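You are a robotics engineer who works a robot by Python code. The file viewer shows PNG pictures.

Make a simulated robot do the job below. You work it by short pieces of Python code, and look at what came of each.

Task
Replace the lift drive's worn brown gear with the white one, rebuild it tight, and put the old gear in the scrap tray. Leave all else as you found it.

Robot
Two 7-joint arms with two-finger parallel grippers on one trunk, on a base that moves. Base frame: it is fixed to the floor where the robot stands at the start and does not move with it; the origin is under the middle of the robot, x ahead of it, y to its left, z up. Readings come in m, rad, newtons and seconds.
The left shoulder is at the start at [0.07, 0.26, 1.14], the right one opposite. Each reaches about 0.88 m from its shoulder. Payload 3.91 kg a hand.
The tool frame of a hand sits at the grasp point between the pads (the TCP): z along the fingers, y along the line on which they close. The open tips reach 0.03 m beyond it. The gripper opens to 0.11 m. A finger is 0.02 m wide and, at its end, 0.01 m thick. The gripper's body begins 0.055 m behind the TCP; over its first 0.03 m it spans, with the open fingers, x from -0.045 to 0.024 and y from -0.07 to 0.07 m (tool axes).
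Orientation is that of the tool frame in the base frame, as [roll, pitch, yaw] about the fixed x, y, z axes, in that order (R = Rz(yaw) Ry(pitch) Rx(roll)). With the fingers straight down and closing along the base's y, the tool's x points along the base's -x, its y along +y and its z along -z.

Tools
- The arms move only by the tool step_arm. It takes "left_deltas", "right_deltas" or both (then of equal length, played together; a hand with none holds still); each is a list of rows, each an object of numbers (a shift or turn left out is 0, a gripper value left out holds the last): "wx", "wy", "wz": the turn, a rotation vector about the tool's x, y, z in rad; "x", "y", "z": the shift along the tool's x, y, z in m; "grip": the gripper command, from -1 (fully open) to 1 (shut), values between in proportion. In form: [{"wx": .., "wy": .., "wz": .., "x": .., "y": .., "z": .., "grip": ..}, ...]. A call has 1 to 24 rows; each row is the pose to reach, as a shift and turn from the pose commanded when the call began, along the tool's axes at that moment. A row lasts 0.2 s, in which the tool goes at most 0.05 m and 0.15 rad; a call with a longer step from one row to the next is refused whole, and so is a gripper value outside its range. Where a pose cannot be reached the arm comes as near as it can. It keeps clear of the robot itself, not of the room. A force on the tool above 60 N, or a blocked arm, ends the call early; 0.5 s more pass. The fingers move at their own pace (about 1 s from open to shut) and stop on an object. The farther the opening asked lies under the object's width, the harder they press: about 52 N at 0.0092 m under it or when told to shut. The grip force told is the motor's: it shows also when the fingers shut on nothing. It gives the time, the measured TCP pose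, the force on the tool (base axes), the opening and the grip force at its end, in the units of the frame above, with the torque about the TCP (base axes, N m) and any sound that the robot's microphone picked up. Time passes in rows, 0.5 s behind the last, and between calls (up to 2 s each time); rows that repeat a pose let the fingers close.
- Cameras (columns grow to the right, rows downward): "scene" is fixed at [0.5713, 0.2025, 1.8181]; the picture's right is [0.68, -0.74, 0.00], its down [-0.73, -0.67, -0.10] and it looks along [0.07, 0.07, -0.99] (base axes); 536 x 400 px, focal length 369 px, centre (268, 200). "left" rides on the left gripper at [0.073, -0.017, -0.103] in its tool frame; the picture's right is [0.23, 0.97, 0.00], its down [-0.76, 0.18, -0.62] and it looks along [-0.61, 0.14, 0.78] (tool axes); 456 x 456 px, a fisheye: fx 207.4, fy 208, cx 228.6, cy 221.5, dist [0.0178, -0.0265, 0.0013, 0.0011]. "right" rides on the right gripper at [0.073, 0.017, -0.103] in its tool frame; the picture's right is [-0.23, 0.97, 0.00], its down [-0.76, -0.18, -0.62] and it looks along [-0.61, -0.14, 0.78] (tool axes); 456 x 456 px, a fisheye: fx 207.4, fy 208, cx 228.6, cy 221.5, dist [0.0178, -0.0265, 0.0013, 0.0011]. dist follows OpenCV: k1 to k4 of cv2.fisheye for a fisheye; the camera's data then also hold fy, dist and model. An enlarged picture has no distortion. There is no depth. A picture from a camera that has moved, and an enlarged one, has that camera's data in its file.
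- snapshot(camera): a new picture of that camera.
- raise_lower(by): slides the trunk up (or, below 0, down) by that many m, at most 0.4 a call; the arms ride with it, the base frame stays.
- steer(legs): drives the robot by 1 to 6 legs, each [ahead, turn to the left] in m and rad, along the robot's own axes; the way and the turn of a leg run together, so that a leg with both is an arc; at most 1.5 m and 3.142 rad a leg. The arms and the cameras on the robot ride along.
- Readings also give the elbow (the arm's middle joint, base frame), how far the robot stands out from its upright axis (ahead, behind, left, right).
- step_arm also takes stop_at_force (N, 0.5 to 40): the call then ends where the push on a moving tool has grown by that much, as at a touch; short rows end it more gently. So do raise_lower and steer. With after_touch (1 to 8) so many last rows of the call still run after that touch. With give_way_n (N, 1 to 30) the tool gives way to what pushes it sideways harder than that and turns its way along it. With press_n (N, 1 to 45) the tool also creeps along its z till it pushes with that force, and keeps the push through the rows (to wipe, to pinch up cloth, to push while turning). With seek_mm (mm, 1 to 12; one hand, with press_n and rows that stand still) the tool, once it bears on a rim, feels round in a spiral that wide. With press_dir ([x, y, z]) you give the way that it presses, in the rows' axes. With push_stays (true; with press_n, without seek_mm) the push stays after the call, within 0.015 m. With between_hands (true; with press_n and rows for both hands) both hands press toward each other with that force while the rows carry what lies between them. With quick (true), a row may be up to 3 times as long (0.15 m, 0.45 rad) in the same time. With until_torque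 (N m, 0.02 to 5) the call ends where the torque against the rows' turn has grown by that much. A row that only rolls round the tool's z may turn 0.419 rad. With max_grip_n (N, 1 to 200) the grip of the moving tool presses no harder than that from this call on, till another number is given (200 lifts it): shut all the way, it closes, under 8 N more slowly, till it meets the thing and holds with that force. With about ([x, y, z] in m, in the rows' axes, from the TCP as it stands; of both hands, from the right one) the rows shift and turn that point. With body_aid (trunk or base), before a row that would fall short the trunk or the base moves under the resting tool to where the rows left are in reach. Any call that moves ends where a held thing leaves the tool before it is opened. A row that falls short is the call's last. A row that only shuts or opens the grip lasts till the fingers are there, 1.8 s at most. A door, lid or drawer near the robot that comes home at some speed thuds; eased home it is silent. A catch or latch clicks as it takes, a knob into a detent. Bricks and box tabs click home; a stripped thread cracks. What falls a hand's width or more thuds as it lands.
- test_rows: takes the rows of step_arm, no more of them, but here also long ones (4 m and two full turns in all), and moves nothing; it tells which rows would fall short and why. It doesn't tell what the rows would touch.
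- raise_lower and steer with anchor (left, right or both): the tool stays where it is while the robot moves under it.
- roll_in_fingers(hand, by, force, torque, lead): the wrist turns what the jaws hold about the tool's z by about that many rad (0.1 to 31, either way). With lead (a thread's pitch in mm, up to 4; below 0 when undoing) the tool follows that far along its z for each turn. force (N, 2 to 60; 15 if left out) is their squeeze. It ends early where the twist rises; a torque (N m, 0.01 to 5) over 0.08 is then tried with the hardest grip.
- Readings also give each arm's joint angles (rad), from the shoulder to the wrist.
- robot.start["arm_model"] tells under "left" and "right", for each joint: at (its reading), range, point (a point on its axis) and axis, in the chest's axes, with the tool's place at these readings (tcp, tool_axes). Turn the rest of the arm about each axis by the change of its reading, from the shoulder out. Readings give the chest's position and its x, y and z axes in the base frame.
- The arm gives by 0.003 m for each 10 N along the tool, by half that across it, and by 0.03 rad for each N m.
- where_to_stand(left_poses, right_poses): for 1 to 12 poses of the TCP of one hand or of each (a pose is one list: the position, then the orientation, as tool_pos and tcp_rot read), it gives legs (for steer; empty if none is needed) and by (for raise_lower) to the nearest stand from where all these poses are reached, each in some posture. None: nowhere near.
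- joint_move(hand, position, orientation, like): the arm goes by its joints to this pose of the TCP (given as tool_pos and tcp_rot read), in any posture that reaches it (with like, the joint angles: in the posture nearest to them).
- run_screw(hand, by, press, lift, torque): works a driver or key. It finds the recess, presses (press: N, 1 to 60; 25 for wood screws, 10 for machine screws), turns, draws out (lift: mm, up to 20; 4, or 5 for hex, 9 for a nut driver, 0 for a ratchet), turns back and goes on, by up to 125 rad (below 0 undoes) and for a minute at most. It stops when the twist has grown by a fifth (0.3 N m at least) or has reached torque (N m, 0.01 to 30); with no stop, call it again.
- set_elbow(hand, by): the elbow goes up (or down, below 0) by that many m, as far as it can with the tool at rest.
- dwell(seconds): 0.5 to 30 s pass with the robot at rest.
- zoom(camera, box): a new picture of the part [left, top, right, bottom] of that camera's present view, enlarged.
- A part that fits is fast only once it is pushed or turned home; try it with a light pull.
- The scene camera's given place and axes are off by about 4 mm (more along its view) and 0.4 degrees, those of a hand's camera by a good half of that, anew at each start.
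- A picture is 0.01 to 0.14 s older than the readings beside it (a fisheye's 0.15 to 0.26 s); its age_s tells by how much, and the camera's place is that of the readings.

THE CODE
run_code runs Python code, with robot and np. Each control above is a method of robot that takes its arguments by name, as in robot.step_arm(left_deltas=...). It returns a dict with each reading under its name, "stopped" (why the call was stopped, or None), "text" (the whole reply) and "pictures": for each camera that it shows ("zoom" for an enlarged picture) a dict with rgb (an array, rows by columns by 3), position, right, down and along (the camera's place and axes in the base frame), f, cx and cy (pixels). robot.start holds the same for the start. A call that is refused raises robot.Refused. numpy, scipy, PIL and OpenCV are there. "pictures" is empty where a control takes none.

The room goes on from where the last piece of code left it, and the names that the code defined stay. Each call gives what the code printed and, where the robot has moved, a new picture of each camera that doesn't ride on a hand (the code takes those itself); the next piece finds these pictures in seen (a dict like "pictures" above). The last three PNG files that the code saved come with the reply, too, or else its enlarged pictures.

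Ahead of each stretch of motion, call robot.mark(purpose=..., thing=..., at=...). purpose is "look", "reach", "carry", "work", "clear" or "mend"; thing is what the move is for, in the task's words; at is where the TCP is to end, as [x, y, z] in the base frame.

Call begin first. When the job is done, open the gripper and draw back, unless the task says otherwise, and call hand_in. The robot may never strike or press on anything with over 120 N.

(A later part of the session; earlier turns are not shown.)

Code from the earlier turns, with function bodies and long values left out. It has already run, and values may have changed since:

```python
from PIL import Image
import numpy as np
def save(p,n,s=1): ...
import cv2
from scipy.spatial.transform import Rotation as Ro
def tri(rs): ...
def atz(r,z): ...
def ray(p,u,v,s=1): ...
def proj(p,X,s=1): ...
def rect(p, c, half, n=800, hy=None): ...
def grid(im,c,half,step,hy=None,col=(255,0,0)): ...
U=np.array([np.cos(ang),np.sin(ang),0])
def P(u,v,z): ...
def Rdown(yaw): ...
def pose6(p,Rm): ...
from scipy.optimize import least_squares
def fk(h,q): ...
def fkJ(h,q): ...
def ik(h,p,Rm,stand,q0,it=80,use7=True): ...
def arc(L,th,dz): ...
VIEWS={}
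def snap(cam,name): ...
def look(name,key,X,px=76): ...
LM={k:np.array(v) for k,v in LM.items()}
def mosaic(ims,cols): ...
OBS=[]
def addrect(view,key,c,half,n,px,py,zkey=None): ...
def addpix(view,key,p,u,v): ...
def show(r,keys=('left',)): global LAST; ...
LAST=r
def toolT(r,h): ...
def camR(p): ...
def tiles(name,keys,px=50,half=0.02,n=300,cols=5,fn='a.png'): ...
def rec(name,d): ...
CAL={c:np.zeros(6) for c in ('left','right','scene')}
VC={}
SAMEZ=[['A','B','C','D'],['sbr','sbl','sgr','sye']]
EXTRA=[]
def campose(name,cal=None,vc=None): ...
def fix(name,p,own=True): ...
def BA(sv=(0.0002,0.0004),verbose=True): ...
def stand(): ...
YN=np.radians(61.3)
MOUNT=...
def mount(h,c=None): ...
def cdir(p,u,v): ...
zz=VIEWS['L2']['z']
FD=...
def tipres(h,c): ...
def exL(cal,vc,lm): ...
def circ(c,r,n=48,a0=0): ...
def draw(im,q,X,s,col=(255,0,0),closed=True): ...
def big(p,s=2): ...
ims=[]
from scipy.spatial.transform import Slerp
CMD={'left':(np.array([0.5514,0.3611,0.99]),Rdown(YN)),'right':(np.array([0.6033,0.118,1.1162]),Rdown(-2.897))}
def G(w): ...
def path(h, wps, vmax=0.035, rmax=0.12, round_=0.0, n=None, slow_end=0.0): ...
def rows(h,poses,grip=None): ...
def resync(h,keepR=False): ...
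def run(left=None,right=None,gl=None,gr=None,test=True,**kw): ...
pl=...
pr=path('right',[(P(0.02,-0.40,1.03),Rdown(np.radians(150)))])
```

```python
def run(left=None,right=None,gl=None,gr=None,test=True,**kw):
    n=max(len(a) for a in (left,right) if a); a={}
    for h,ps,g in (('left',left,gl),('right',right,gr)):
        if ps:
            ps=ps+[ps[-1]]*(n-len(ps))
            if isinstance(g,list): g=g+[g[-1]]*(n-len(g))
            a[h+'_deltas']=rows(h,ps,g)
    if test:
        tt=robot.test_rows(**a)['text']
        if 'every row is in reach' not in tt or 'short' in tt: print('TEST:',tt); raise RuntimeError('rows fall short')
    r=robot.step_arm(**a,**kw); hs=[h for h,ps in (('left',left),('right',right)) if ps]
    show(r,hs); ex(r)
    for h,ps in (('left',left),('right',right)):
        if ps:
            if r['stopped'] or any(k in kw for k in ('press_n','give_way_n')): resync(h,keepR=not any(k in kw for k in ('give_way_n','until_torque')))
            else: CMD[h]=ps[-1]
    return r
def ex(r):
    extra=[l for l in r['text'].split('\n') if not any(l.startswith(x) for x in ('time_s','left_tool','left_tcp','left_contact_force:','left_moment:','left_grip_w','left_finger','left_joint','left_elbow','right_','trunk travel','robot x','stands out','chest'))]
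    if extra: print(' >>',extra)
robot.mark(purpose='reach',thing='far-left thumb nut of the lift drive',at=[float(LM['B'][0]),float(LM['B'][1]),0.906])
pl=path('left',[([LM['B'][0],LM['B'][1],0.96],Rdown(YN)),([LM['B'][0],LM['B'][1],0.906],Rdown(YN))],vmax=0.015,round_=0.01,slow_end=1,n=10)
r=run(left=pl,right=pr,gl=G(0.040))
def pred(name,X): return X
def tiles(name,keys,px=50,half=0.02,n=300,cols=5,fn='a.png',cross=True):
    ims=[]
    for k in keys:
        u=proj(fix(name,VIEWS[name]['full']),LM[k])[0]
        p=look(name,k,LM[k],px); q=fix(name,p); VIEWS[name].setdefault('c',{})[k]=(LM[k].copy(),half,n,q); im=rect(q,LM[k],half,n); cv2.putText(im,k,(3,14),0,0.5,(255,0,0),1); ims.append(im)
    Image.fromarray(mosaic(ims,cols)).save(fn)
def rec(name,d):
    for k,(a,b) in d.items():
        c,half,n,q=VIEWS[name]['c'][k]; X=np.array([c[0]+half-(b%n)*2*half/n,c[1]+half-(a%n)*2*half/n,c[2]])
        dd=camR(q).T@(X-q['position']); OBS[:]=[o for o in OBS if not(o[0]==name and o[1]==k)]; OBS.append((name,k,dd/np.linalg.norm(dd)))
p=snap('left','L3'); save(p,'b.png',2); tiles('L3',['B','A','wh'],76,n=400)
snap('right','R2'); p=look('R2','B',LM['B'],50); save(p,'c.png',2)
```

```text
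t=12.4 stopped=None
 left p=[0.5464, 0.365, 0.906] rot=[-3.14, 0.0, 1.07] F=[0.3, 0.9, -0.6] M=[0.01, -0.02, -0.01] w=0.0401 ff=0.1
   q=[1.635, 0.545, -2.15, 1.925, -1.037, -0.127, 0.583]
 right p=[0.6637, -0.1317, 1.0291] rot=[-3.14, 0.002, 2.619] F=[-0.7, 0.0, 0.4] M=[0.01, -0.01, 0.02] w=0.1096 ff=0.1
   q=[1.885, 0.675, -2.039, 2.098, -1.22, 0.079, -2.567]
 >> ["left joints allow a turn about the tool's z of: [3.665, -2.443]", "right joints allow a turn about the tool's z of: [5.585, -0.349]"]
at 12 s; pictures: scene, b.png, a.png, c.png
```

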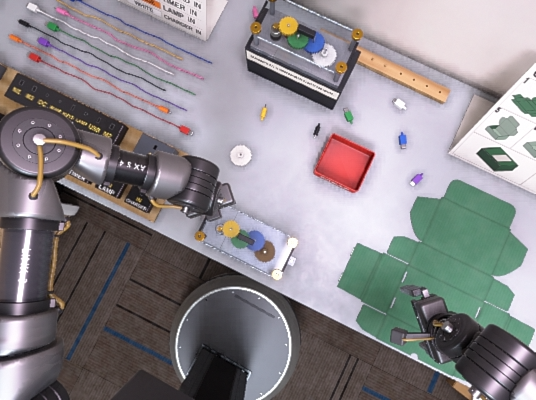

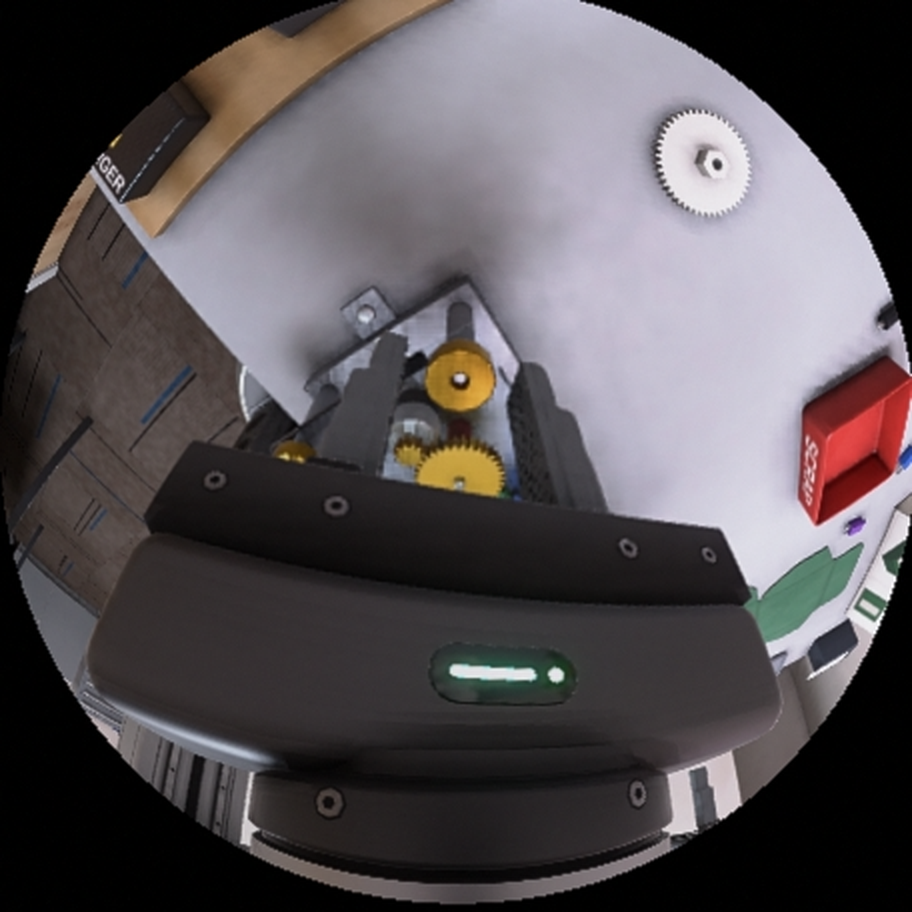

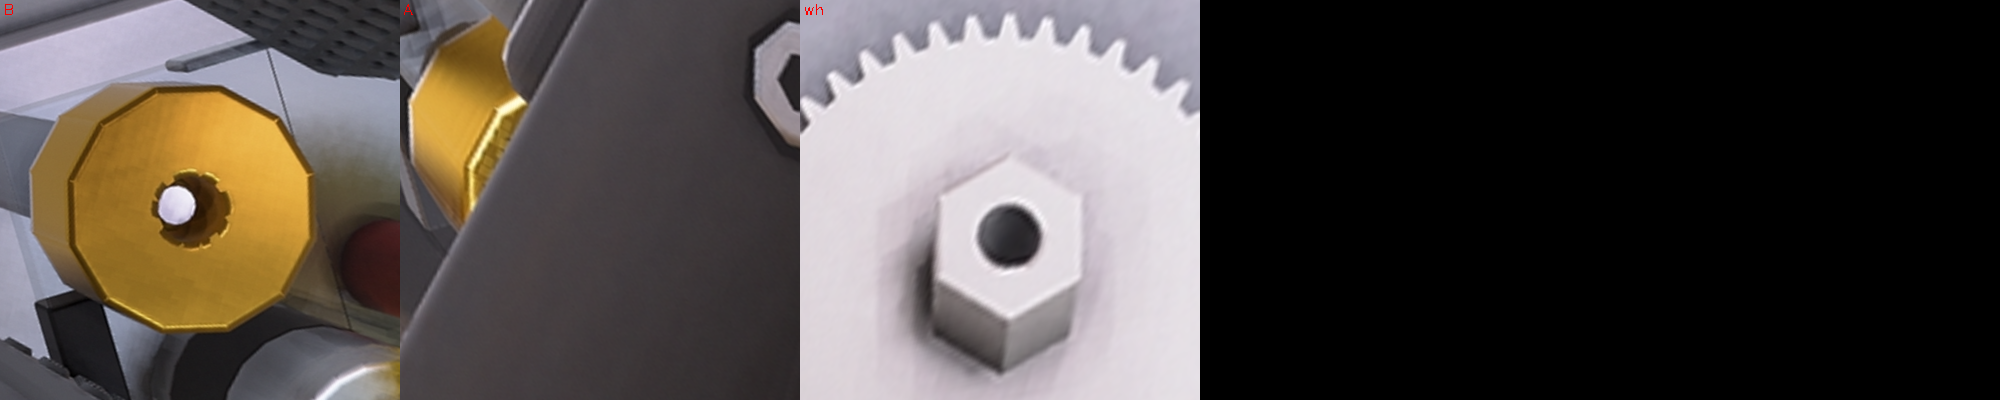

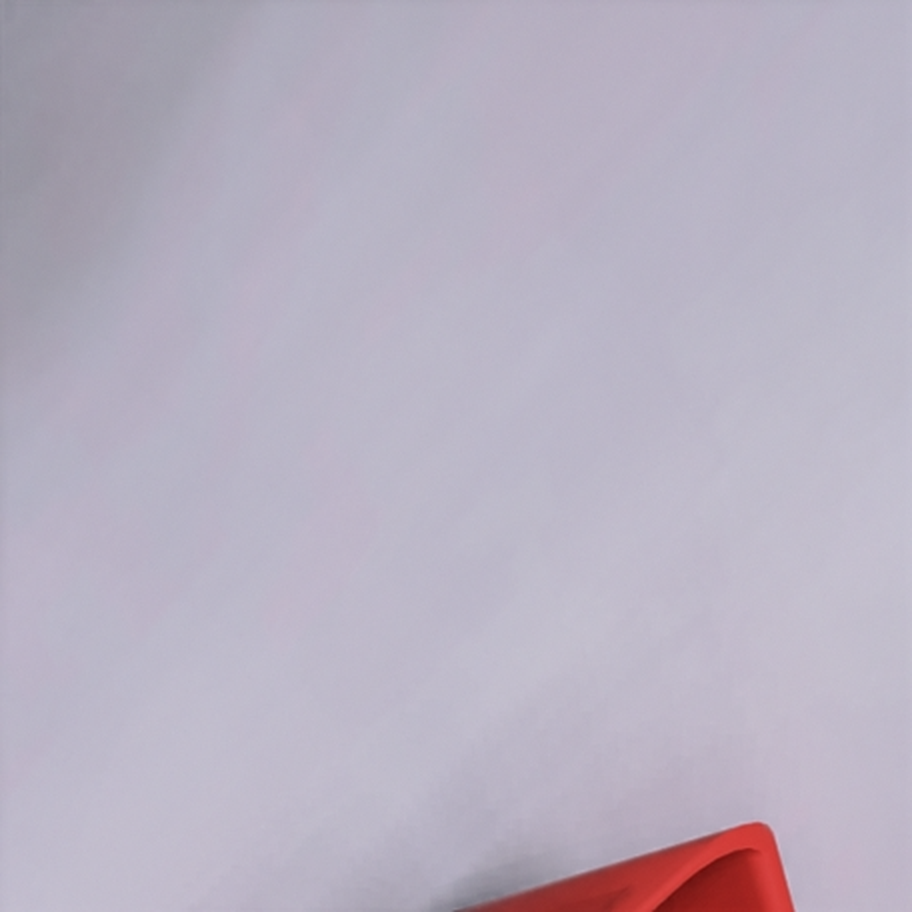

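```python
rec('L3',{'B':(191.5,209),'wh':(1010,235.5)})
BA(sv=(0.0005,0.0008),verbose=2)
def toolest(name):
    h=VIEWS[name]['cam']; t,Rc=campose(name); tm,Rm=mount(h); Rt=Rc@Rm.T; return t-Rt@tm,Rt
t,Rt=toolest('L3'); print(t,Ro.from_matrix(Rt).as_euler('xyz'),'nut in tool',Rt.T@(LM['B']-t))
```

```text
rms mm 0.127 [('R0', 'sye', 0.29), ('L2', 'sbr', 0.26)]
left [-0.71  1.99 -1.31 -2.44  0.42 -1.36] +- [0.37 0.4  0.59 1.03 1.73 1.91]
right [-0.51 -3.94  3.27 -0.16  4.91  4.29] +- [1.06 1.   0.94 1.6  1.97 2.02]
scene [-2.83 -0.94  5.12  7.78  0.   -0.97] +- [2.93 2.14 1.85 2.29 3.11 2.52]
L0 [-0.57 -0.94 -0.28  0.21 -0.18 -0.02]
L1 [ 0.86  0.56  0.62  0.04  0.37 -0.39]
L2 [-0.01  0.14  0.73 -0.72 -0.42  0.6 ]
L3 [ 0.58  0.46 -2.11  0.2   0.57 -0.15]
R0 [-0.66 -0.02 -0.43  0.22  0.27  0.07]
R1 [ 0.61 -0.13  0.62 -0.23 -0.08  0.09]
S0 [-0.04 -0.01  0.07  0.09  0.   -0.01]
A [0.462  0.3388 0.8816] [0.42 0.44 0.89]
B [0.5465 0.3639 0.8816] [0.37 0.41 0.89]
C [0.6082 0.1565 0.8816] [0.68 0.76 0.89]
D [0.5238 0.1316 0.8815] [0.7  0.77 0.89]
sbl [0.5467 0.2307 0.861 ] [0.54 0.61 0.92]
sbr [0.544  0.1918 0.861 ] [0.59 0.66 0.92]
sgr [0.5241 0.2604 0.861 ] [0.48 0.54 0.92]
sye [0.5276 0.2953 0.861 ] [0.43 0.48 0.92]
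wh [0.6925 0.4203 0.8151] [0.56 0.57 1.07]
[0.5464 0.3653 0.9055] [-3.1412 -0.0001  1.0728] nut in tool [-0.0012  0.0008  0.0239]
at 12 s; pictures: none, as the robot has not moved
```

```python
def BAtest(sv=(0.0005,0.0008)):
    names=sorted({o[0] for o in OBS}); keys=sorted({o[1] for o in OBS}); cams=list(CAL)
    x0=np.r_[np.concatenate([CAL[c] for c in cams]),np.concatenate([VC.get(n,np.zeros(6)) for n in names]),np.concatenate([LM[k] for k in keys]),np.zeros(9)]
    def un(x):
        cal={c:x[6*i:6*i+6] for i,c in enumerate(cams)}; o=18
        vc={n:x[o+6*i:o+6*i+6] for i,n in enumerate(names)}; o+=6*len(names)
        return cal,vc,{k:x[o+3*i:o+3*i+3] for i,k in enumerate(keys)},{c:x[len(x)-9+3*i:len(x)-6+3*i] for i,c in enumerate(cams)}
    def f(x):
        cal,vc,lm,it=un(x); res=[]
        cp={n:campose(n,cal[VIEWS[n]['cam']],vc[n]) for n in names}
        for n,k,d in OBS:
            a=it[VIEWS[n]['cam']]; d=np.array([d[0]/d[2]*(1+a[0])+a[1],d[1]/d[2]*(1+a[0])+a[2],1]); d=d/np.linalg.norm(d)
            t,Rc=cp[n]; e=Rc.T@(lm[k]-t); res.append((e-d*(e@d))/0.00015)
        for c in cams: res.append(cal[c]/(np.r_[[0.004]*3,[0.007]*3]*(1 if c=='scene' else 0.55))); res.append(it[c]/0.01)
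        for n in names: res.append(vc[n]/np.r_[[sv[0]]*3,[sv[1]]*3])
        for g in SAMEZ:
            zs=np.array([lm[k][2] for k in g if k in lm]); res.append((zs-zs.mean())/0.0001)
        for k in keys: res.append((lm[k]-LM[k])/0.05)
        return np.concatenate(res)
    r=least_squares(f,x0,x_scale=1e-3); cal,vc,lm,it=un(r.x); sd=un(np.sqrt(np.diag(np.linalg.inv(r.jac.T@r.jac))))
    print('cost',r.cost)
    for c in cams: print(c,np.round(cal[c]*1e3,2),it[c],sd[3][c])
    for n in names: print(n,np.round(vc[n]*1e3,2))
    for k in keys: print(k,lm[k])
BAtest()
for n in ('L0','L1','L2','L3'):
    t,Rm=toolT(VIEWS[n]['rd'],'left'); p=VIEWS[n]['full']; print(n,Rm.T@(p['position']-t),p['position'],VIEWS[n]['z']['wh']['position'],VIEWS[n]['z']['wh']['f'],p['age_s'])
```

```text
cost 32.77487316873854
left [ 0.02  1.9  -3.01 -5.57  0.37 -1.87] [-0.0078 -0.0013 -0.0047] [0.0033 0.0013 0.0025]
right [-0.4  -3.64  1.12 -1.41  4.99  4.46] [-0.0129  0.0023 -0.004 ] [0.004  0.003  0.0031]
scene [-5.88  1.13  1.03  3.97 -5.86 -0.73] [-0.0074  0.0092 -0.0063] [0.0045 0.0049 0.0057]
L0 [-0.78 -0.66  0.06  0.16 -0.31  0.15]
L1 [ 0.53  0.48  0.35  0.05  0.1  -0.34]
L2 [-0.09  0.03  0.66 -0.84 -0.38  0.49]
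L3 [ 0.35  0.25 -1.22  0.38  0.61 -0.38]
R0 [-0.43  0.04 -0.25  0.11  0.2  -0.03]
R1 [ 0.41 -0.23  0.31 -0.17  0.02  0.22]
S0 [-0.09  0.02  0.02  0.05 -0.08 -0.01]
A [0.4624 0.339  0.8812]
B [0.5469 0.3641 0.8811]
C [0.6084 0.1571 0.8811]
D [0.5241 0.1321 0.8811]
sbl [0.547  0.2311 0.8605]
sbr [0.5444 0.1923 0.8604]
sgr [0.5245 0.2608 0.8604]
sye [0.528  0.2956 0.8604]
wh [0.6931 0.4203 0.8136]
L0 [ 0.0739 -0.0182 -0.1024] [0.43   0.3653 1.1496] [0.43   0.3653 1.1496] 1701.1 0.203
L1 [ 0.0736 -0.0182 -0.1015] [0.4854 0.4758 1.2998] [0.4854 0.4758 1.2998] 1701.1 0.205
L2 [ 0.0724 -0.0164 -0.1021] [0.5718 0.4327 1.092 ] [0.5718 0.4327 1.092 ] 609.1 0.214
L3 [ 0.0722 -0.018  -0.1003] [0.5654 0.4369 1.0063] [0.5654 0.4369 1.0063] 284.4 0.199
at 12 s; pictures: none, as the robot has not moved
```

```python
def fuse(name,cmd=None,wc=1.0):
    v=VIEWS[name]; h=v['cam']
    if h=='scene': return
    p=v['full']; v.setdefault('raw',np.array(p['position'])); tm,Rm=MOUNT[h]
    u_,_,vt=np.linalg.svd(camR(p)); Rt=u_@vt@Rm.T
    a=[(v['raw']-Rt@tm,1/0.9**2),(np.array(v['rd'][h+'_tool_pos']),1/0.55**2)]
    if cmd is not None: a.append((np.array(cmd),wc/0.5**2))
    t=sum(x*w for x,w in a)/sum(w for x,w in a); p['position']=t+Rt@tm
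    return [x for x,w in a]
def snap(cam,name,usecmd=True):
    r=robot.snapshot(camera=cam); p=dict(r['pictures'][cam]); VIEWS[name]={'cam':cam,'full':p,'z':{},'rd':LAST}
    if cam!='scene': VIEWS[name]['cmd']=CMD[cam]; fuse(name,CMD[cam][0] if usecmd else None)
    return p
for n,c in (('L0',[0.5041,0.3838,1.0468]),('L1',None),('L2',[0.5514,0.3611,0.99]),('L3',CMD['left'][0]),('R0',[0.4561,-0.0117,0.9658]),('R1',[0.6035,0.118,1.1164])): print(n,fuse(n,c))
VC.clear(); BAtest((0.0004,0.0008)); BA(sv=(0.0004,0.0008),verbose=2)
t,Rt=toolest('L3'); print(t,Ro.from_matrix(Rt).as_euler('xyz'),'nut in tool',Rt.T@(LM['B']-t))
```

```text
L0 [array([0.5029, 0.3824, 1.0468]), array([0.5039, 0.3835, 1.0472]), array([0.5041, 0.3838, 1.0468])]
L1 [array([0.5521, 0.5101, 1.1971]), array([0.5524, 0.5112, 1.1983])]
L2 [array([0.5519, 0.361 , 0.9889]), array([0.5515, 0.3619, 0.9895]), array([0.5514, 0.3611, 0.99  ])]
L3 [array([0.5455, 0.3646, 0.9036]), array([0.5464, 0.365 , 0.906 ]), array([0.5469, 0.3641, 0.906 ])]
R0 [array([ 0.455 , -0.0104,  0.9647]), array([ 0.456 , -0.0124,  0.9663]), array([ 0.4561, -0.0117,  0.9658])]
R1 [array([0.6002, 0.1177, 1.1157]), array([0.6031, 0.1179, 1.1161]), array([0.6035, 0.118 , 1.1164])]
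cost 34.113502312175925
left [-0.25  1.35 -3.09 -6.37 -0.2  -2.37] [-0.0074 -0.0004 -0.0051] [0.0032 0.0012 0.0024]
right [ 1.02 -4.53  0.13 -0.41  3.7   3.7 ] [-0.0106  0.0031 -0.0038] [0.0039 0.003  0.0031]
scene [-5.69  0.01  0.91  3.18 -5.69 -0.98] [-0.0075  0.0082 -0.0067] [0.0045 0.0049 0.0057]
L0 [-0.69 -0.42 -0.43  0.3  -0.73 -0.01]
L1 [ 0.48  0.44  0.51 -0.26  0.4  -0.33]
L2 [ 0.45  0.22  0.5  -0.83  0.06  0.79]
L3 [-0.25 -0.2  -0.69  0.52  0.26 -0.54]
R0 [-0.06  0.28 -0.08 -0.07  0.23  0.21]
R1 [ 0.09 -0.43  0.09  0.05 -0.07 -0.05]
S0 [-0.06  0.    0.01  0.04 -0.07 -0.01]
A [0.4627 0.3397 0.8822]
B [0.5471 0.3648 0.8822]
C [0.6086 0.158  0.8822]
D [0.5244 0.133  0.8821]
sbl [0.5472 0.2319 0.8616]
sbr [0.5447 0.1931 0.8615]
sgr [0.5247 0.2616 0.8615]
sye [0.5282 0.2964 0.8615]
wh [0.6931 0.421  0.8147]
rms mm 0.127 [('L1', 'wh', 0.27)]
left [-0.71  1.79 -1.75 -2.76  0.1  -1.45] +- [0.35 0.41 0.58 1.03 1.68 1.82]
right [ 0.88 -4.83  1.65  0.37  3.83  4.01] +- [0.96 0.97 0.84 1.58 1.86 1.91]
scene [-3.53 -1.96  4.64  7.44  0.39 -0.75] +- [2.98 2.15 1.69 2.31 3.16 2.43]
L0 [-0.72 -0.72 -0.8   0.49 -0.62 -0.13]
L1 [ 0.61  0.54  0.81 -0.27  0.54 -0.41]
L2 [ 0.51  0.25  0.68 -0.86 -0.03  0.91]
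L3 [-0.09 -0.1  -1.19  0.46  0.33 -0.28]
R0 [-0.17  0.24 -0.17  0.07  0.23  0.24]
R1 [ 0.2  -0.37  0.23 -0.05 -0.08 -0.09]
S0 [-0.03 -0.02  0.04  0.09  0.01 -0.01]
A [0.4624 0.3394 0.8829] [0.37 0.4  0.81]
B [0.5468 0.3645 0.8829] [0.33 0.37 0.81]
C [0.6084 0.1572 0.8829] [0.63 0.69 0.81]
D [0.524  0.1323 0.8828] [0.66 0.69 0.81]
sbl [0.5469 0.2314 0.8624] [0.5  0.56 0.84]
sbr [0.5443 0.1925 0.8623] [0.55 0.6  0.83]
sgr [0.5243 0.2611 0.8623] [0.44 0.49 0.84]
sye [0.5278 0.296  0.8623] [0.39 0.43 0.84]
wh [0.6927 0.4207 0.8164] [0.5  0.52 0.97]
[0.5467 0.3654 0.9065] [-3.1409 -0.0003  1.0728] nut in tool [-0.0007  0.0006  0.0236]
at 12 s; pictures: none, as the robot has not moved
```

```python
INT={c:np.zeros(3) for c in CAL}
def idir(cam,d,it=None):
    a=(it or INT)[cam]; d=np.array([d[0]/d[2]*(1+a[0])+a[1],d[1]/d[2]*(1+a[0])+a[2],1]); return d/np.linalg.norm(d)
def fix(name,p,own=True):
    t,Rc=campose(name,vc=None if own else np.zeros(6)); q=dict(p); q.update(position=t,right=Rc[:,0],down=Rc[:,1],along=Rc[:,2])
    if p.get('model')!='fisheye':
        a=INT[VIEWS[name]['cam']]; q['raw']=(p['f'],p['cx'],p['cy']); q['f']=p['f']/(1+a[0]); q['cx']=p['cx']-a[1]*q['f']; q['cy']=p['cy']-a[2]*q['f']
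    return q
def rawdir(q,X):
    u,v=proj(q,X)[0]; f,cx,cy=q['raw']; d=np.array([(u-cx)/f,(v-cy)/f,1.]); return d/np.linalg.norm(d)
def setobs(name,k,d): OBS[:]=[o for o in OBS if not(o[0]==name and o[1]==k)]; OBS.append((name,k,d))
def rec(name,d):
    for k,(a,b) in d.items():
        c,half,n,q=VIEWS[name]['c'][k]; setobs(name,k,rawdir(q,np.array([c[0]+half-(b%n)*2*half/n,c[1]+half-(a%n)*2*half/n,c[2]])))
def tipres(h,c,it=None):
    t,Rc=mount(h,c); pts=[]
    for d in FD[h]:
        w=Rc@idir(h,d,it); pts.append(t+w*(0.03-t[2])/w[2])
    return np.array(pts)
def BA(sv=(0.0004,0.0008),verbose=1):
    names=sorted({o[0] for o in OBS}); keys=sorted({o[1] for o in OBS}); cams=list(CAL)
    x0=np.r_[np.concatenate([CAL[c] for c in cams]),np.concatenate([VC.get(n,np.zeros(6)) for n in names]),np.concatenate([LM[k] for k in keys]),np.concatenate([INT[c] for c in cams])]
    def un(x):
        cal={c:x[6*i:6*i+6] for i,c in enumerate(cams)}; o=18
        vc={n:x[o+6*i:o+6*i+6] for i,n in enumerate(names)}; o+=6*len(names)
        return cal,vc,{k:x[o+3*i:o+3*i+3] for i,k in enumerate(keys)},{c:x[len(x)-9+3*i:len(x)-6+3*i] for i,c in enumerate(cams)}
    base={}
    for n in names:
        u_,_,vt=np.linalg.svd(camR(VIEWS[n]['full'])); base[n]=(VIEWS[n]['full']['position'],u_@vt)
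    oi=np.array([names.index(o[0]) for o in OBS]); ok=np.array([keys.index(o[1]) for o in OBS]); oc=np.array([cams.index(VIEWS[o[0]]['cam']) for o in OBS]); od=np.array([o[2][:2]/o[2][2] for o in OBS])
    def f(x):
        cal,vc,lm,it=un(x); T=[];RR=[]
        for n in names:
            c=cal[VIEWS[n]['cam']]+vc[n]; T.append(base[n][0]+base[n][1]@c[:3]); RR.append(base[n][1]@cv2.Rodrigues(c[3:])[0])
        T=np.array(T);RR=np.array(RR); A=np.array([it[c] for c in cams])[oc]
        d=np.c_[od*(1+A[:,:1])+A[:,1:],np.ones(len(od))]; d/=np.linalg.norm(d,axis=1)[:,None]
        e=np.einsum('nji,nj->ni',RR[oi],np.array([lm[k] for k in keys])[ok]-T[oi]); res=[((e-d*(e*d).sum(1)[:,None])/0.00012).ravel()]
        for c in cams: res.append(cal[c]/(np.r_[[0.004]*3,[0.007]*3]*(1 if c=='scene' else 0.55))); res.append(it[c]/0.005)
        for n in names: res.append(vc[n]/np.r_[[sv[0]]*3,[sv[1]]*3])
        for g in SAMEZ:
            zs=np.array([lm[k][2] for k in g if k in lm]); res.append((zs-zs.mean())/0.0001)
        for k in keys: res.append((lm[k]-LM[k])/0.05)
        for h in FD:
            p=tipres(h,cal[h],it); res.append([p[:,0].mean()/0.0005,p[:,1].mean()/0.0003,((p[2:,1].mean()-p[:2,1].mean())/2-0.0556)/0.0003])
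        for e in EXTRA: res.append(np.atleast_1d(e(cal,vc,lm)))
        return np.concatenate(res)
    r=least_squares(f,x0,x_scale=1e-3,loss='soft_l1',f_scale=2.0,max_nfev=25)
    cal,vc,lm,it=un(r.x); sd=un(np.sqrt(np.diag(np.linalg.inv(r.jac.T@r.jac))))
    CAL.update(cal); VC.update(vc); LM.update(lm); INT.update(it)
    if verbose:
        e=np.linalg.norm(r.fun[:3*len(OBS)].reshape(-1,3),axis=1)*0.12
        print('rms mm %.3f'%np.sqrt((e**2).mean()),[(o[0],o[1],round(float(a),2)) for o,a in zip(OBS,e) if a>0.25])
        for c in cams: print(c,np.round(cal[c]*1e3,2),'+-',np.round(sd[0][c]*1e3,2),it[c])
        if verbose>1:
            for n in names: print(n,np.round(vc[n]*1e3,2))
        for k in keys: print(k,lm[k],np.round(sd[2][k]*1e3,2))
EXTRA[:]=[]
BA()
t,Rt=toolest('L3'); off=LM['B']-t; print('nut in tool',Rt.T@off)
robot.mark(purpose='work',thing='far-left thumb nut of the lift drive',at=[float(LM['B'][0]),float(LM['B'][1]),0.907])
p1=CMD['left'][0]+np.array([off[0],off[1],-0.0007])
r=run(left=[(p1,Rdown(YN))]*2,gl=G(0.018),max_grip_n=20)
r=robot.roll_in_fingers(hand='left',by=-6.283,force=20,torque=1.0,lead=-1.0); show(r); ex(r)
```

```text
rms mm 0.103 []
left [-0.52  1.8  -2.3  -4.46 -0.63 -1.66] +- [0.35 0.42 0.83 1.84 1.8  1.83] [-0.003  -0.     -0.0025]
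right [ 0.92 -4.74  0.46  0.15  3.79  4.27] +- [1.13 1.   1.14 2.28 1.84 1.9 ] [-0.0066  0.0009 -0.0017]
scene [-5.98 -0.93  2.18  5.62 -2.8  -0.51] +- [3.21 2.28 3.36 3.74 4.95 2.43] [-0.0041  0.0058 -0.0029]
A [0.4625 0.3395 0.8828] [0.38 0.4  0.82]
B [0.5469 0.3645 0.8827] [0.33 0.36 0.82]
C [0.6084 0.1574 0.8827] [0.64 0.73 0.82]
D [0.5241 0.1325 0.8826] [0.66 0.75 0.81]
sbl [0.547  0.2315 0.8622] [0.49 0.58 0.85]
sbr [0.5444 0.1927 0.862 ] [0.55 0.63 0.84]
sgr [0.5244 0.2612 0.8621] [0.44 0.51 0.85]
sye [0.528  0.296  0.8621] [0.39 0.45 0.85]
wh [0.693  0.4206 0.8156] [0.57 0.54 1.04]
nut in tool [-0.0006  0.0006  0.0237]
t=13.3 stopped=None
 left p=[0.5475, 0.3643, 0.9066] rot=[-3.138, 0.0, 1.07] F=[-0.1, -0.2, 1.2] M=[0.02, 0.04, 0.02] w=0.0256 ff=7.0
   q=[1.632, 0.539, -2.149, 1.922, -1.038, -0.126, 0.586]
 >> ["left joints allow a turn about the tool's z of: [3.665, -2.443]"]
t=46.0 stopped=None
 left p=[0.547, 0.3657, 0.9057] rot=[-3.138, 0.002, 1.068] F=[0.8, -0.6, 0.2] M=[0.01, -0.05, -0.01] w=0.0392 ff=0.0
   q=[1.396, 0.621, -1.756, 1.881, -1.342, -0.22, 0.503]
 >> ['left_mean force: [-0.16, -0.14, -0.05]', 'fingers rolled: -6.283', 'strokes: 4']
at 46 s; pictures: scene
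```

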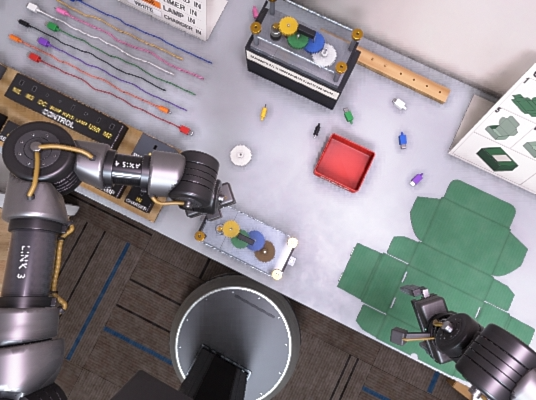

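```python
print(r['text'])
resync('left',keepR=True)
p=snap('left','L4',usecmd=False); tiles('L4',['B','wh'],76,n=400)
a=VIEWS['L3']['z']['B']; b=VIEWS['L4']['z']['B']; print(a['cx'],a['cy'],a['f'],b['cx'],b['cy'],b['f'])
Image.fromarray(mosaic([big(a),big(b)],2)).save('b.png')
```

```text
time_s: 46.0
left_tool_pos: [0.547, 0.3657, 0.9057]
left_tcp_rot: [-3.138, 0.002, 1.068]
left_contact_force: [0.8, -0.6, 0.2]
left_mean force: [-0.16, -0.14, -0.05]
left_moment: [0.01, -0.05, -0.01]
left_grip_width: 0.0392
left_finger_force: 0.0
left_joint angles: [1.396, 0.621, -1.756, 1.881, -1.342, -0.22, 0.503]
left_elbow: [0.423, 0.5523, 1.2277]
right_tool_pos: [0.6656, -0.1327, 1.0293]
right_tcp_rot: [-3.14, 0.002, 2.621]
right_contact_force: [0.3, 0.2, -0.3]
right_mean force: [-0.17, 0.05, -0.22]
right_moment: [0.03, 0.0, 0.02]
right_grip_width: 0.1096
right_finger_force: 0.0
right_joint angles: [1.881, 0.675, -2.04, 2.096, -1.218, 0.075, -2.569]
right_elbow: [0.6343, -0.3517, 1.3723]
trunk travel left (down, up): [-0.8, 0.14]
robot x, y, heading: [0.1549, 0.0172, 0.245]
stands out: [0.537, 0.284, 0.525, 0.552]
chest position: [0.1574, 0.0186, 1.2928]
chest axes: [[0.9703, 0.2418, -0.0002], [-0.2418, 0.9703, 0.0], [0.0002, 0.0, 1.0]]
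fingers rolled: -6.283
strokes: 4
213.0 387.7 1192.7 225.2 387.3 1192.7
at 46 s; pictures: a.png, b.png
```

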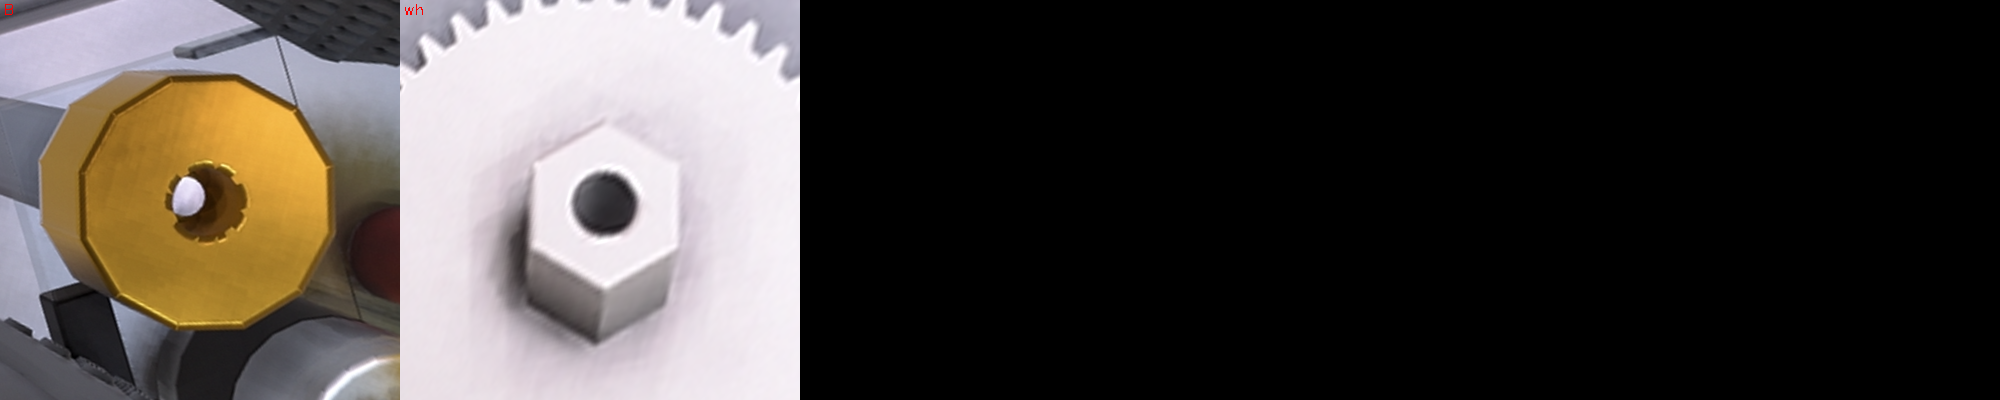

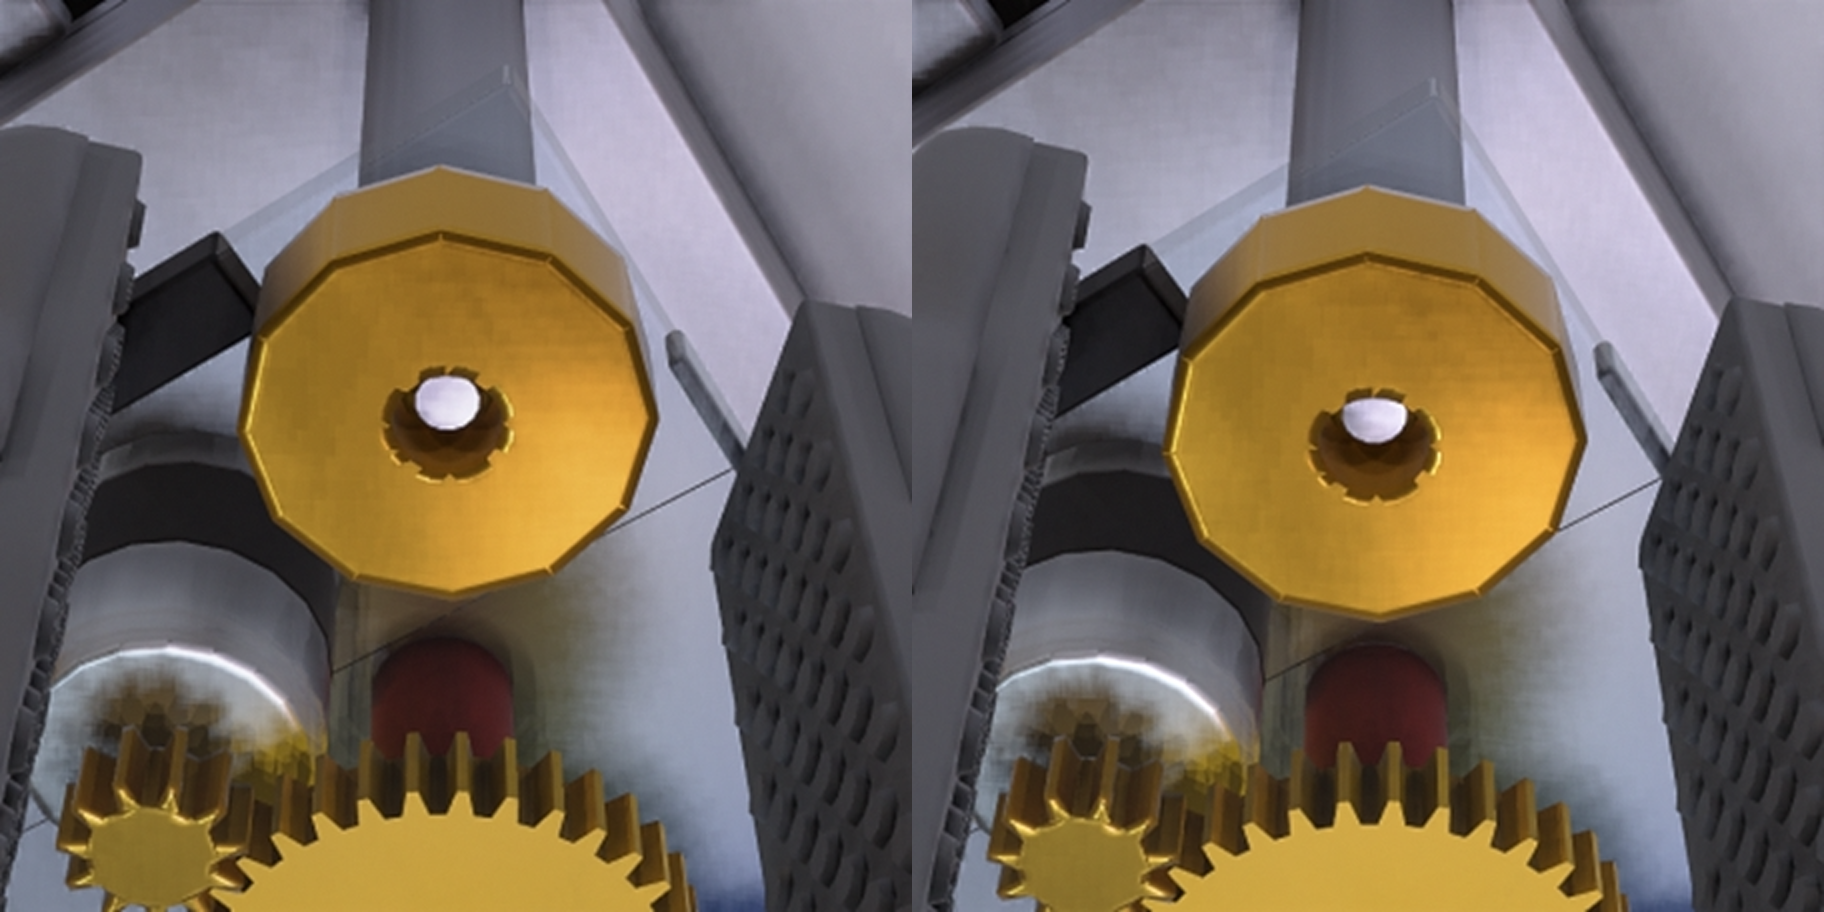

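```python
import time; t0=time.time()
p1=CMD['left'][0]+Rdown(YN)@np.array([-0.001,0,-0.0005])
r=run(left=[(p1,Rdown(YN))]*2,gl=G(0.018),max_grip_n=15)
r=robot.roll_in_fingers(hand='left',by=-31,force=15,lead=-1.0); show(r); ex(r)
print(time.time()-t0)
resync('left'); p=snap('left','L5',usecmd=False); t,Rt=toolT(LAST,'left')
b=look('L5','B',t+Rt@[0,0,0.023],76); save(b,'a.png',2)
```

```text
t=46.9 stopped=None
 left p=[0.5454, 0.3633, 0.9054] rot=[-3.138, 0.002, 1.068] F=[-0.5, 1.0, 0.1] M=[-0.01, -0.02, 0.02] w=0.0291 ff=0.1
   q=[1.419, 0.618, -1.78, 1.894, -1.328, -0.209, 0.517]
 >> ["left joints allow a turn about the tool's z of: [3.665, -2.443]"]
t=119.6 stopped=None
 left p=[0.5479, 0.3656, 0.9096] rot=[-3.135, 0.0, -3.104] F=[0.2, 0.9, 0.0] M=[0.0, 0.01, 0.0] w=0.0392 ff=0.0
   q=[1.306, 0.637, -1.581, 1.885, -1.468, -0.251, 2.597]
 >> ['left_mean force: [0.0, -0.08, 0.0]', 'fingers rolled: -17.802', 'strokes: 7']
81.65968418121338
at 120 s; pictures: scene, a.png
```

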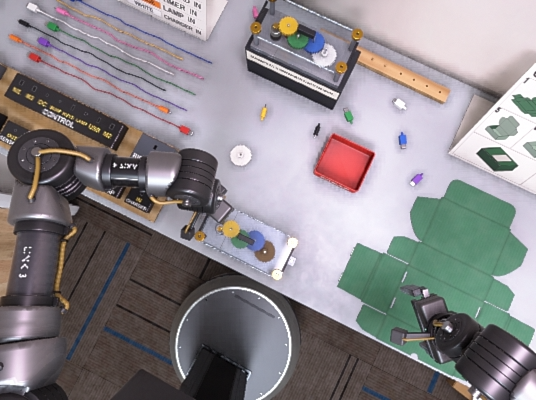

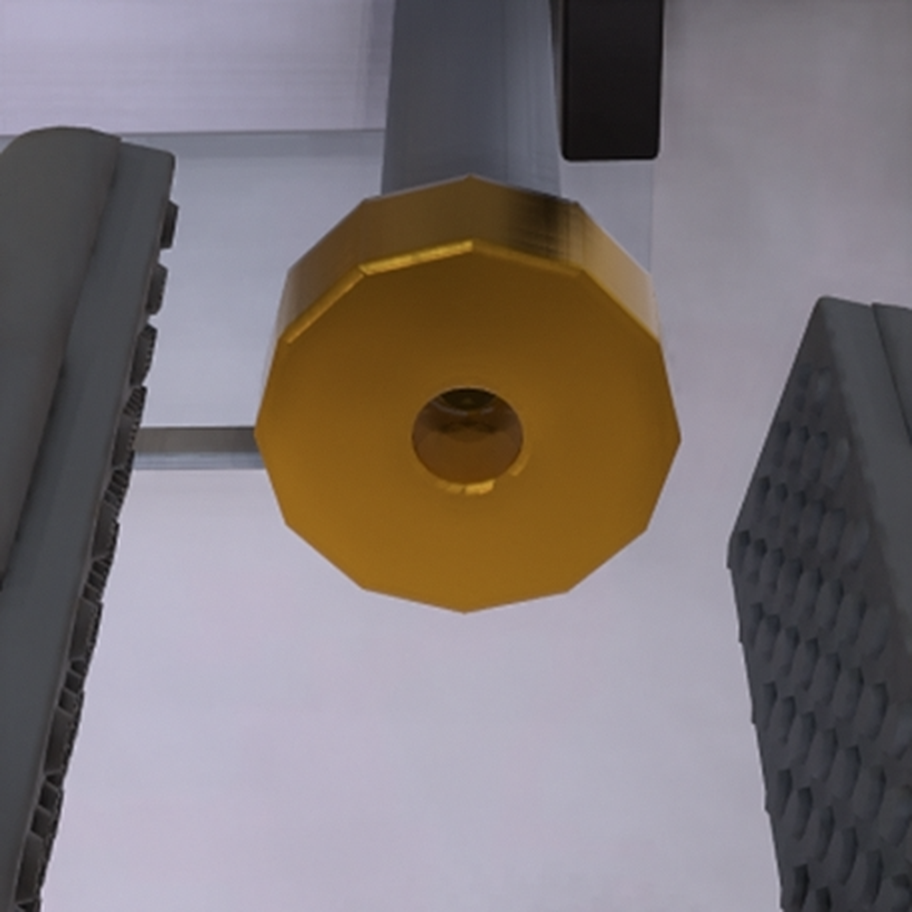

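```python
r=robot.roll_in_fingers(hand='left',by=-20,force=15,lead=-1.0); show(r); ex(r)
resync('left'); p=snap('left','L6',usecmd=False); t,Rt=toolT(LAST,'left')
b=look('L6','B',t+Rt@[0,0,0.023],76); save(b,'a.png',2)
```

```text
t=136.8 stopped=it has come off its thread and is still held
 left p=[0.5459, 0.3639, 0.9134] rot=[-3.135, 0.001, -3.099] F=[-0.6, 0.0, -0.1] M=[0.0, 0.0, -0.02] w=0.0254 ff=13.7
   q=[1.384, 0.637, -1.695, 1.911, -1.391, -0.218, 2.634]
 >> ['fingers rolled: -3.142', 'strokes: 2', 'stopped: it has come off its thread and is still held']
at 137 s; pictures: scene, a.png
```

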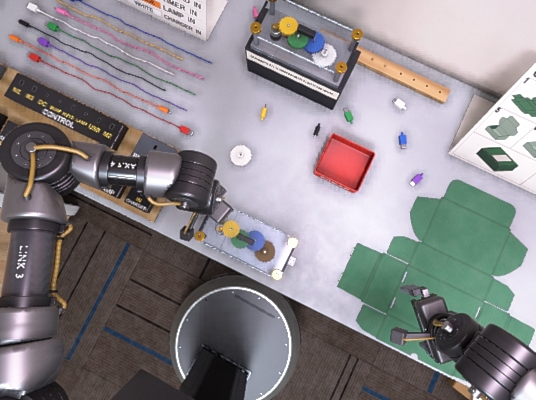

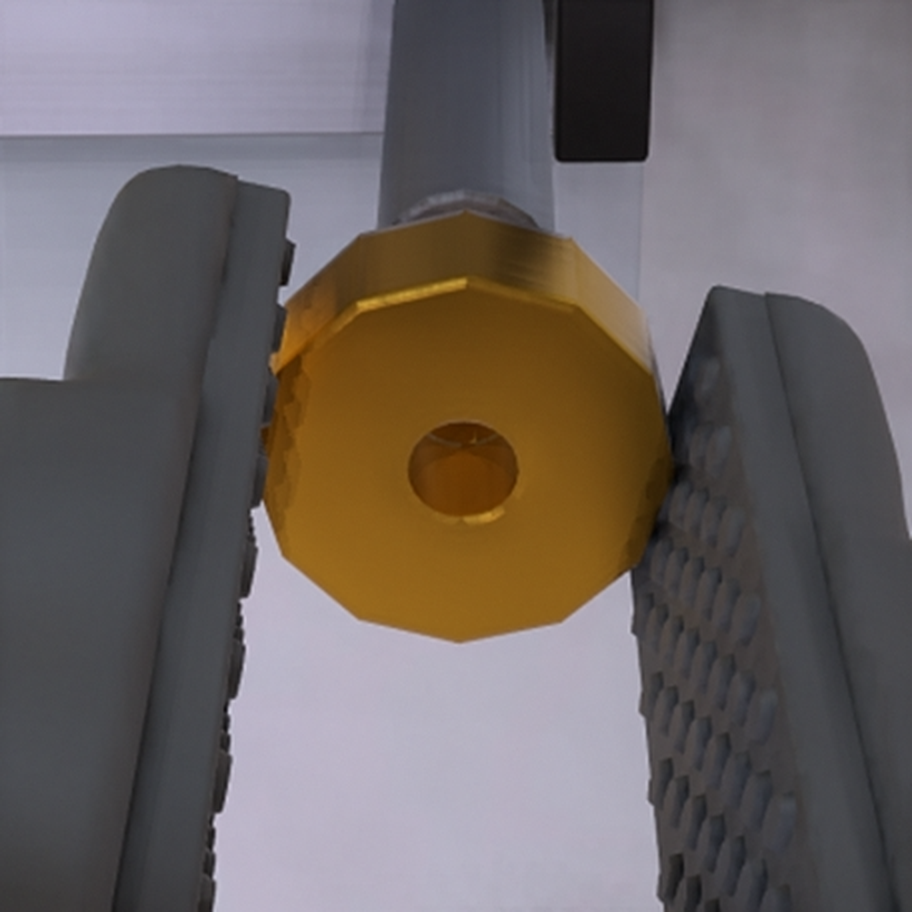

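```python
def toolcam(h,p):
    # picture p as a camera in the tool frame
    t,Rc=mount(h); a=INT[h]; q=dict(p); q.update(position=t,right=Rc[:,0],down=Rc[:,1],along=Rc[:,2]); q['raw']=(p['f'],p['cx'],p['cy'])
    q['f']=p['f']/(1+a[0]); q['cx']=p['cx']-a[1]*q['f']; q['cy']=p['cy']-a[2]*q['f']; return q
def nutpnp(p,pts,s=2,h='left',tilt=True):
    # pts: {index: (u,v)}, index counts clockwise in the picture from the top vertex
    q=toolcam(h,p); idx=np.array(list(pts)); uv=np.array(list(pts.values()),float)
    def f(x):
        a=x[3]+idx*np.pi/6; M=np.stack([0.013*np.cos(a),0.013*np.sin(a),0*a],1)@Ro.from_rotvec([x[4],x[5],0]).as_matrix().T+x[:3]
        return np.r_[(proj(q,M,s)-uv).ravel(),x[4:]*(10 if tilt else 1e4)]
    r=least_squares(f,[0,0,0.023,-0.26,0,0],x_scale=[1e-3]*3+[.01]*3); print('nut in tool',r.x[:3],'spin',np.degrees(r.x[3]).round(1),'tilt',np.degrees(r.x[4:]).round(1),'rms px',np.sqrt((r.fun**2).mean()).round(1)); return r.x
x=nutpnp(VIEWS['L6']['z']['B'],{0:(467,278),1:(577,300),4:(637,566),5:(564,623),6:(460,642),7:(358,619),8:(283,556),11:(360,296)})
nutpnp(VIEWS['L5']['z']['B'],{0:(472,240),1:(583,268),2:(660,342),3:(681,439),4:(648,529),5:(570,592),6:(465,612),7:(363,588),8:(286,524),9:(254,432),10:(281,338),11:(360,266)})
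nutpnp(VIEWS['L3']['z']['B'],{0:(441,232),1:(551,255),2:(631,327),3:(659,420),4:(628,511),5:(554,575),6:(453,597),7:(352,580),8:(272,519),9:(239,431),10:(258,338),11:(332,262)})
```

```text
nut in tool [-0.002   0.0003  0.0221] spin -12.2 tilt [-1.3 -1.5] rms px 2.2
nut in tool [0.0001 0.0002 0.021 ] spin -12.6 tilt [-0.5 -0. ] rms px 0.8
nut in tool [-0.0005  0.0006  0.0235] spin -15.2 tilt [-0.4  0.2] rms px 0.8
at 137 s; pictures: none, as the robot has not moved
```

```python
YN=np.radians(91.3); RN=Rdown(YN)
SP={'B':P(0.04,0.19,0),'A':P(-0.025,0.19,0),'C':P(0.04,-0.19,0),'D':P(-0.025,-0.19,0)}
def at(p,z): return np.array([p[0],p[1],z])
def fl(p): return [float(round(a,4)) for a in p]
robot.mark(purpose='carry',thing='far-left thumb nut of the lift drive',at=fl(at(SP['B'],0.8275)))
p0,R0=CMD['left']; Rs=Rdown(np.arctan2(R0[1,0],R0[0,0]))
ps=path('left',[(p0+[0,0,0.022],Rs),(at(SP['B'],0.925),Rdown(np.radians(110))),(at(SP['B'],0.833),RN)],round_=0.01,slow_end=1,rmax=0.14)
print(len(ps))
r=run(left=ps)
r=run(left=[(at(SP['B'],z),RN) for z in (0.831,0.829,0.8275,0.826,0.8245,0.823)],stop_at_force=3)
```

```text
16
t=140.4 stopped=None
 left p=[0.5181, 0.4407, 0.8337] rot=[-3.138, -0.001, 1.596] F=[-1.1, -0.8, 0.1] M=[-0.01, -0.01, -0.01] w=0.0254 ff=13.6
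   q=[1.419, 0.738, -2.066, 1.787, -1.009, -0.23, 0.792]
 >> ["left joints allow a turn about the tool's z of: [3.84, -2.269]"]
t=141.4 stopped=stopped in row 3 (left hand): the force on the tool changed by as much as was asked; the commanded pose now lies on the row's line, as far along as the tool got
 left p=[0.5189, 0.4399, 0.8324] rot=[-3.138, -0.001, 1.596] F=[0.7, 0.3, 0.1] M=[-0.03, -0.02, -0.01] w=0.0254 ff=13.1
   q=[1.415, 0.738, -2.065, 1.782, -1.005, -0.23, 0.787]
 >> ["left joints allow a turn about the tool's z of: [3.84, -2.269]", "stopped in row 3 (left hand): the force on the tool changed by as much as was asked; the commanded pose now lies on the row's line, as far along as the tool got"]
at 141 s; pictures: scene
```

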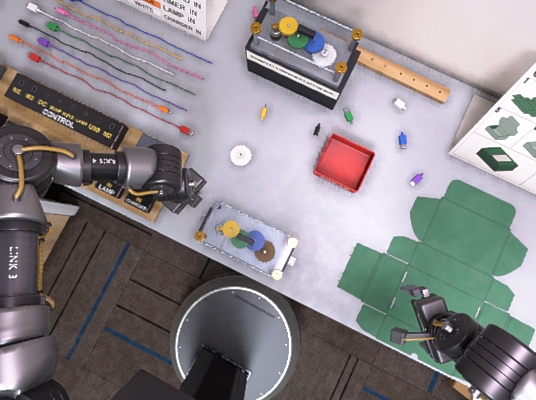

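```python
ZT=0.800
CMD['left']=(at(SP['B'],0.8322),RN)
def place_check(name,z=0.022,px=76):
    snap('left',name); t,Rt=CMD['left']; return look(name,'held',t+Rt@[0,0,z],px)
b=place_check('L7')
robot.mark(purpose='clear',thing='far-left thumb nut of the lift drive',at=fl(at(SP['B'],0.8322)))
r=run(left=[CMD['left']],gl=G(0.040))
c=place_check('L8'); Image.fromarray(mosaic([big(b),big(c)],2)).save('a.png')
```

```text
t=142.0 stopped=None
 left p=[0.5191, 0.44, 0.8322] rot=[-3.138, -0.001, 1.596] F=[0.4, -0.6, -0.4] M=[0.02, 0.03, 0.03] w=0.0402 ff=0.0
   q=[1.414, 0.738, -2.065, 1.78, -1.005, -0.23, 0.787]
 >> ['left_mean force: [0.09, -0.28, -0.18]', "left joints allow a turn about the tool's z of: [3.84, -2.269]"]
at 142 s; pictures: scene, a.png
```

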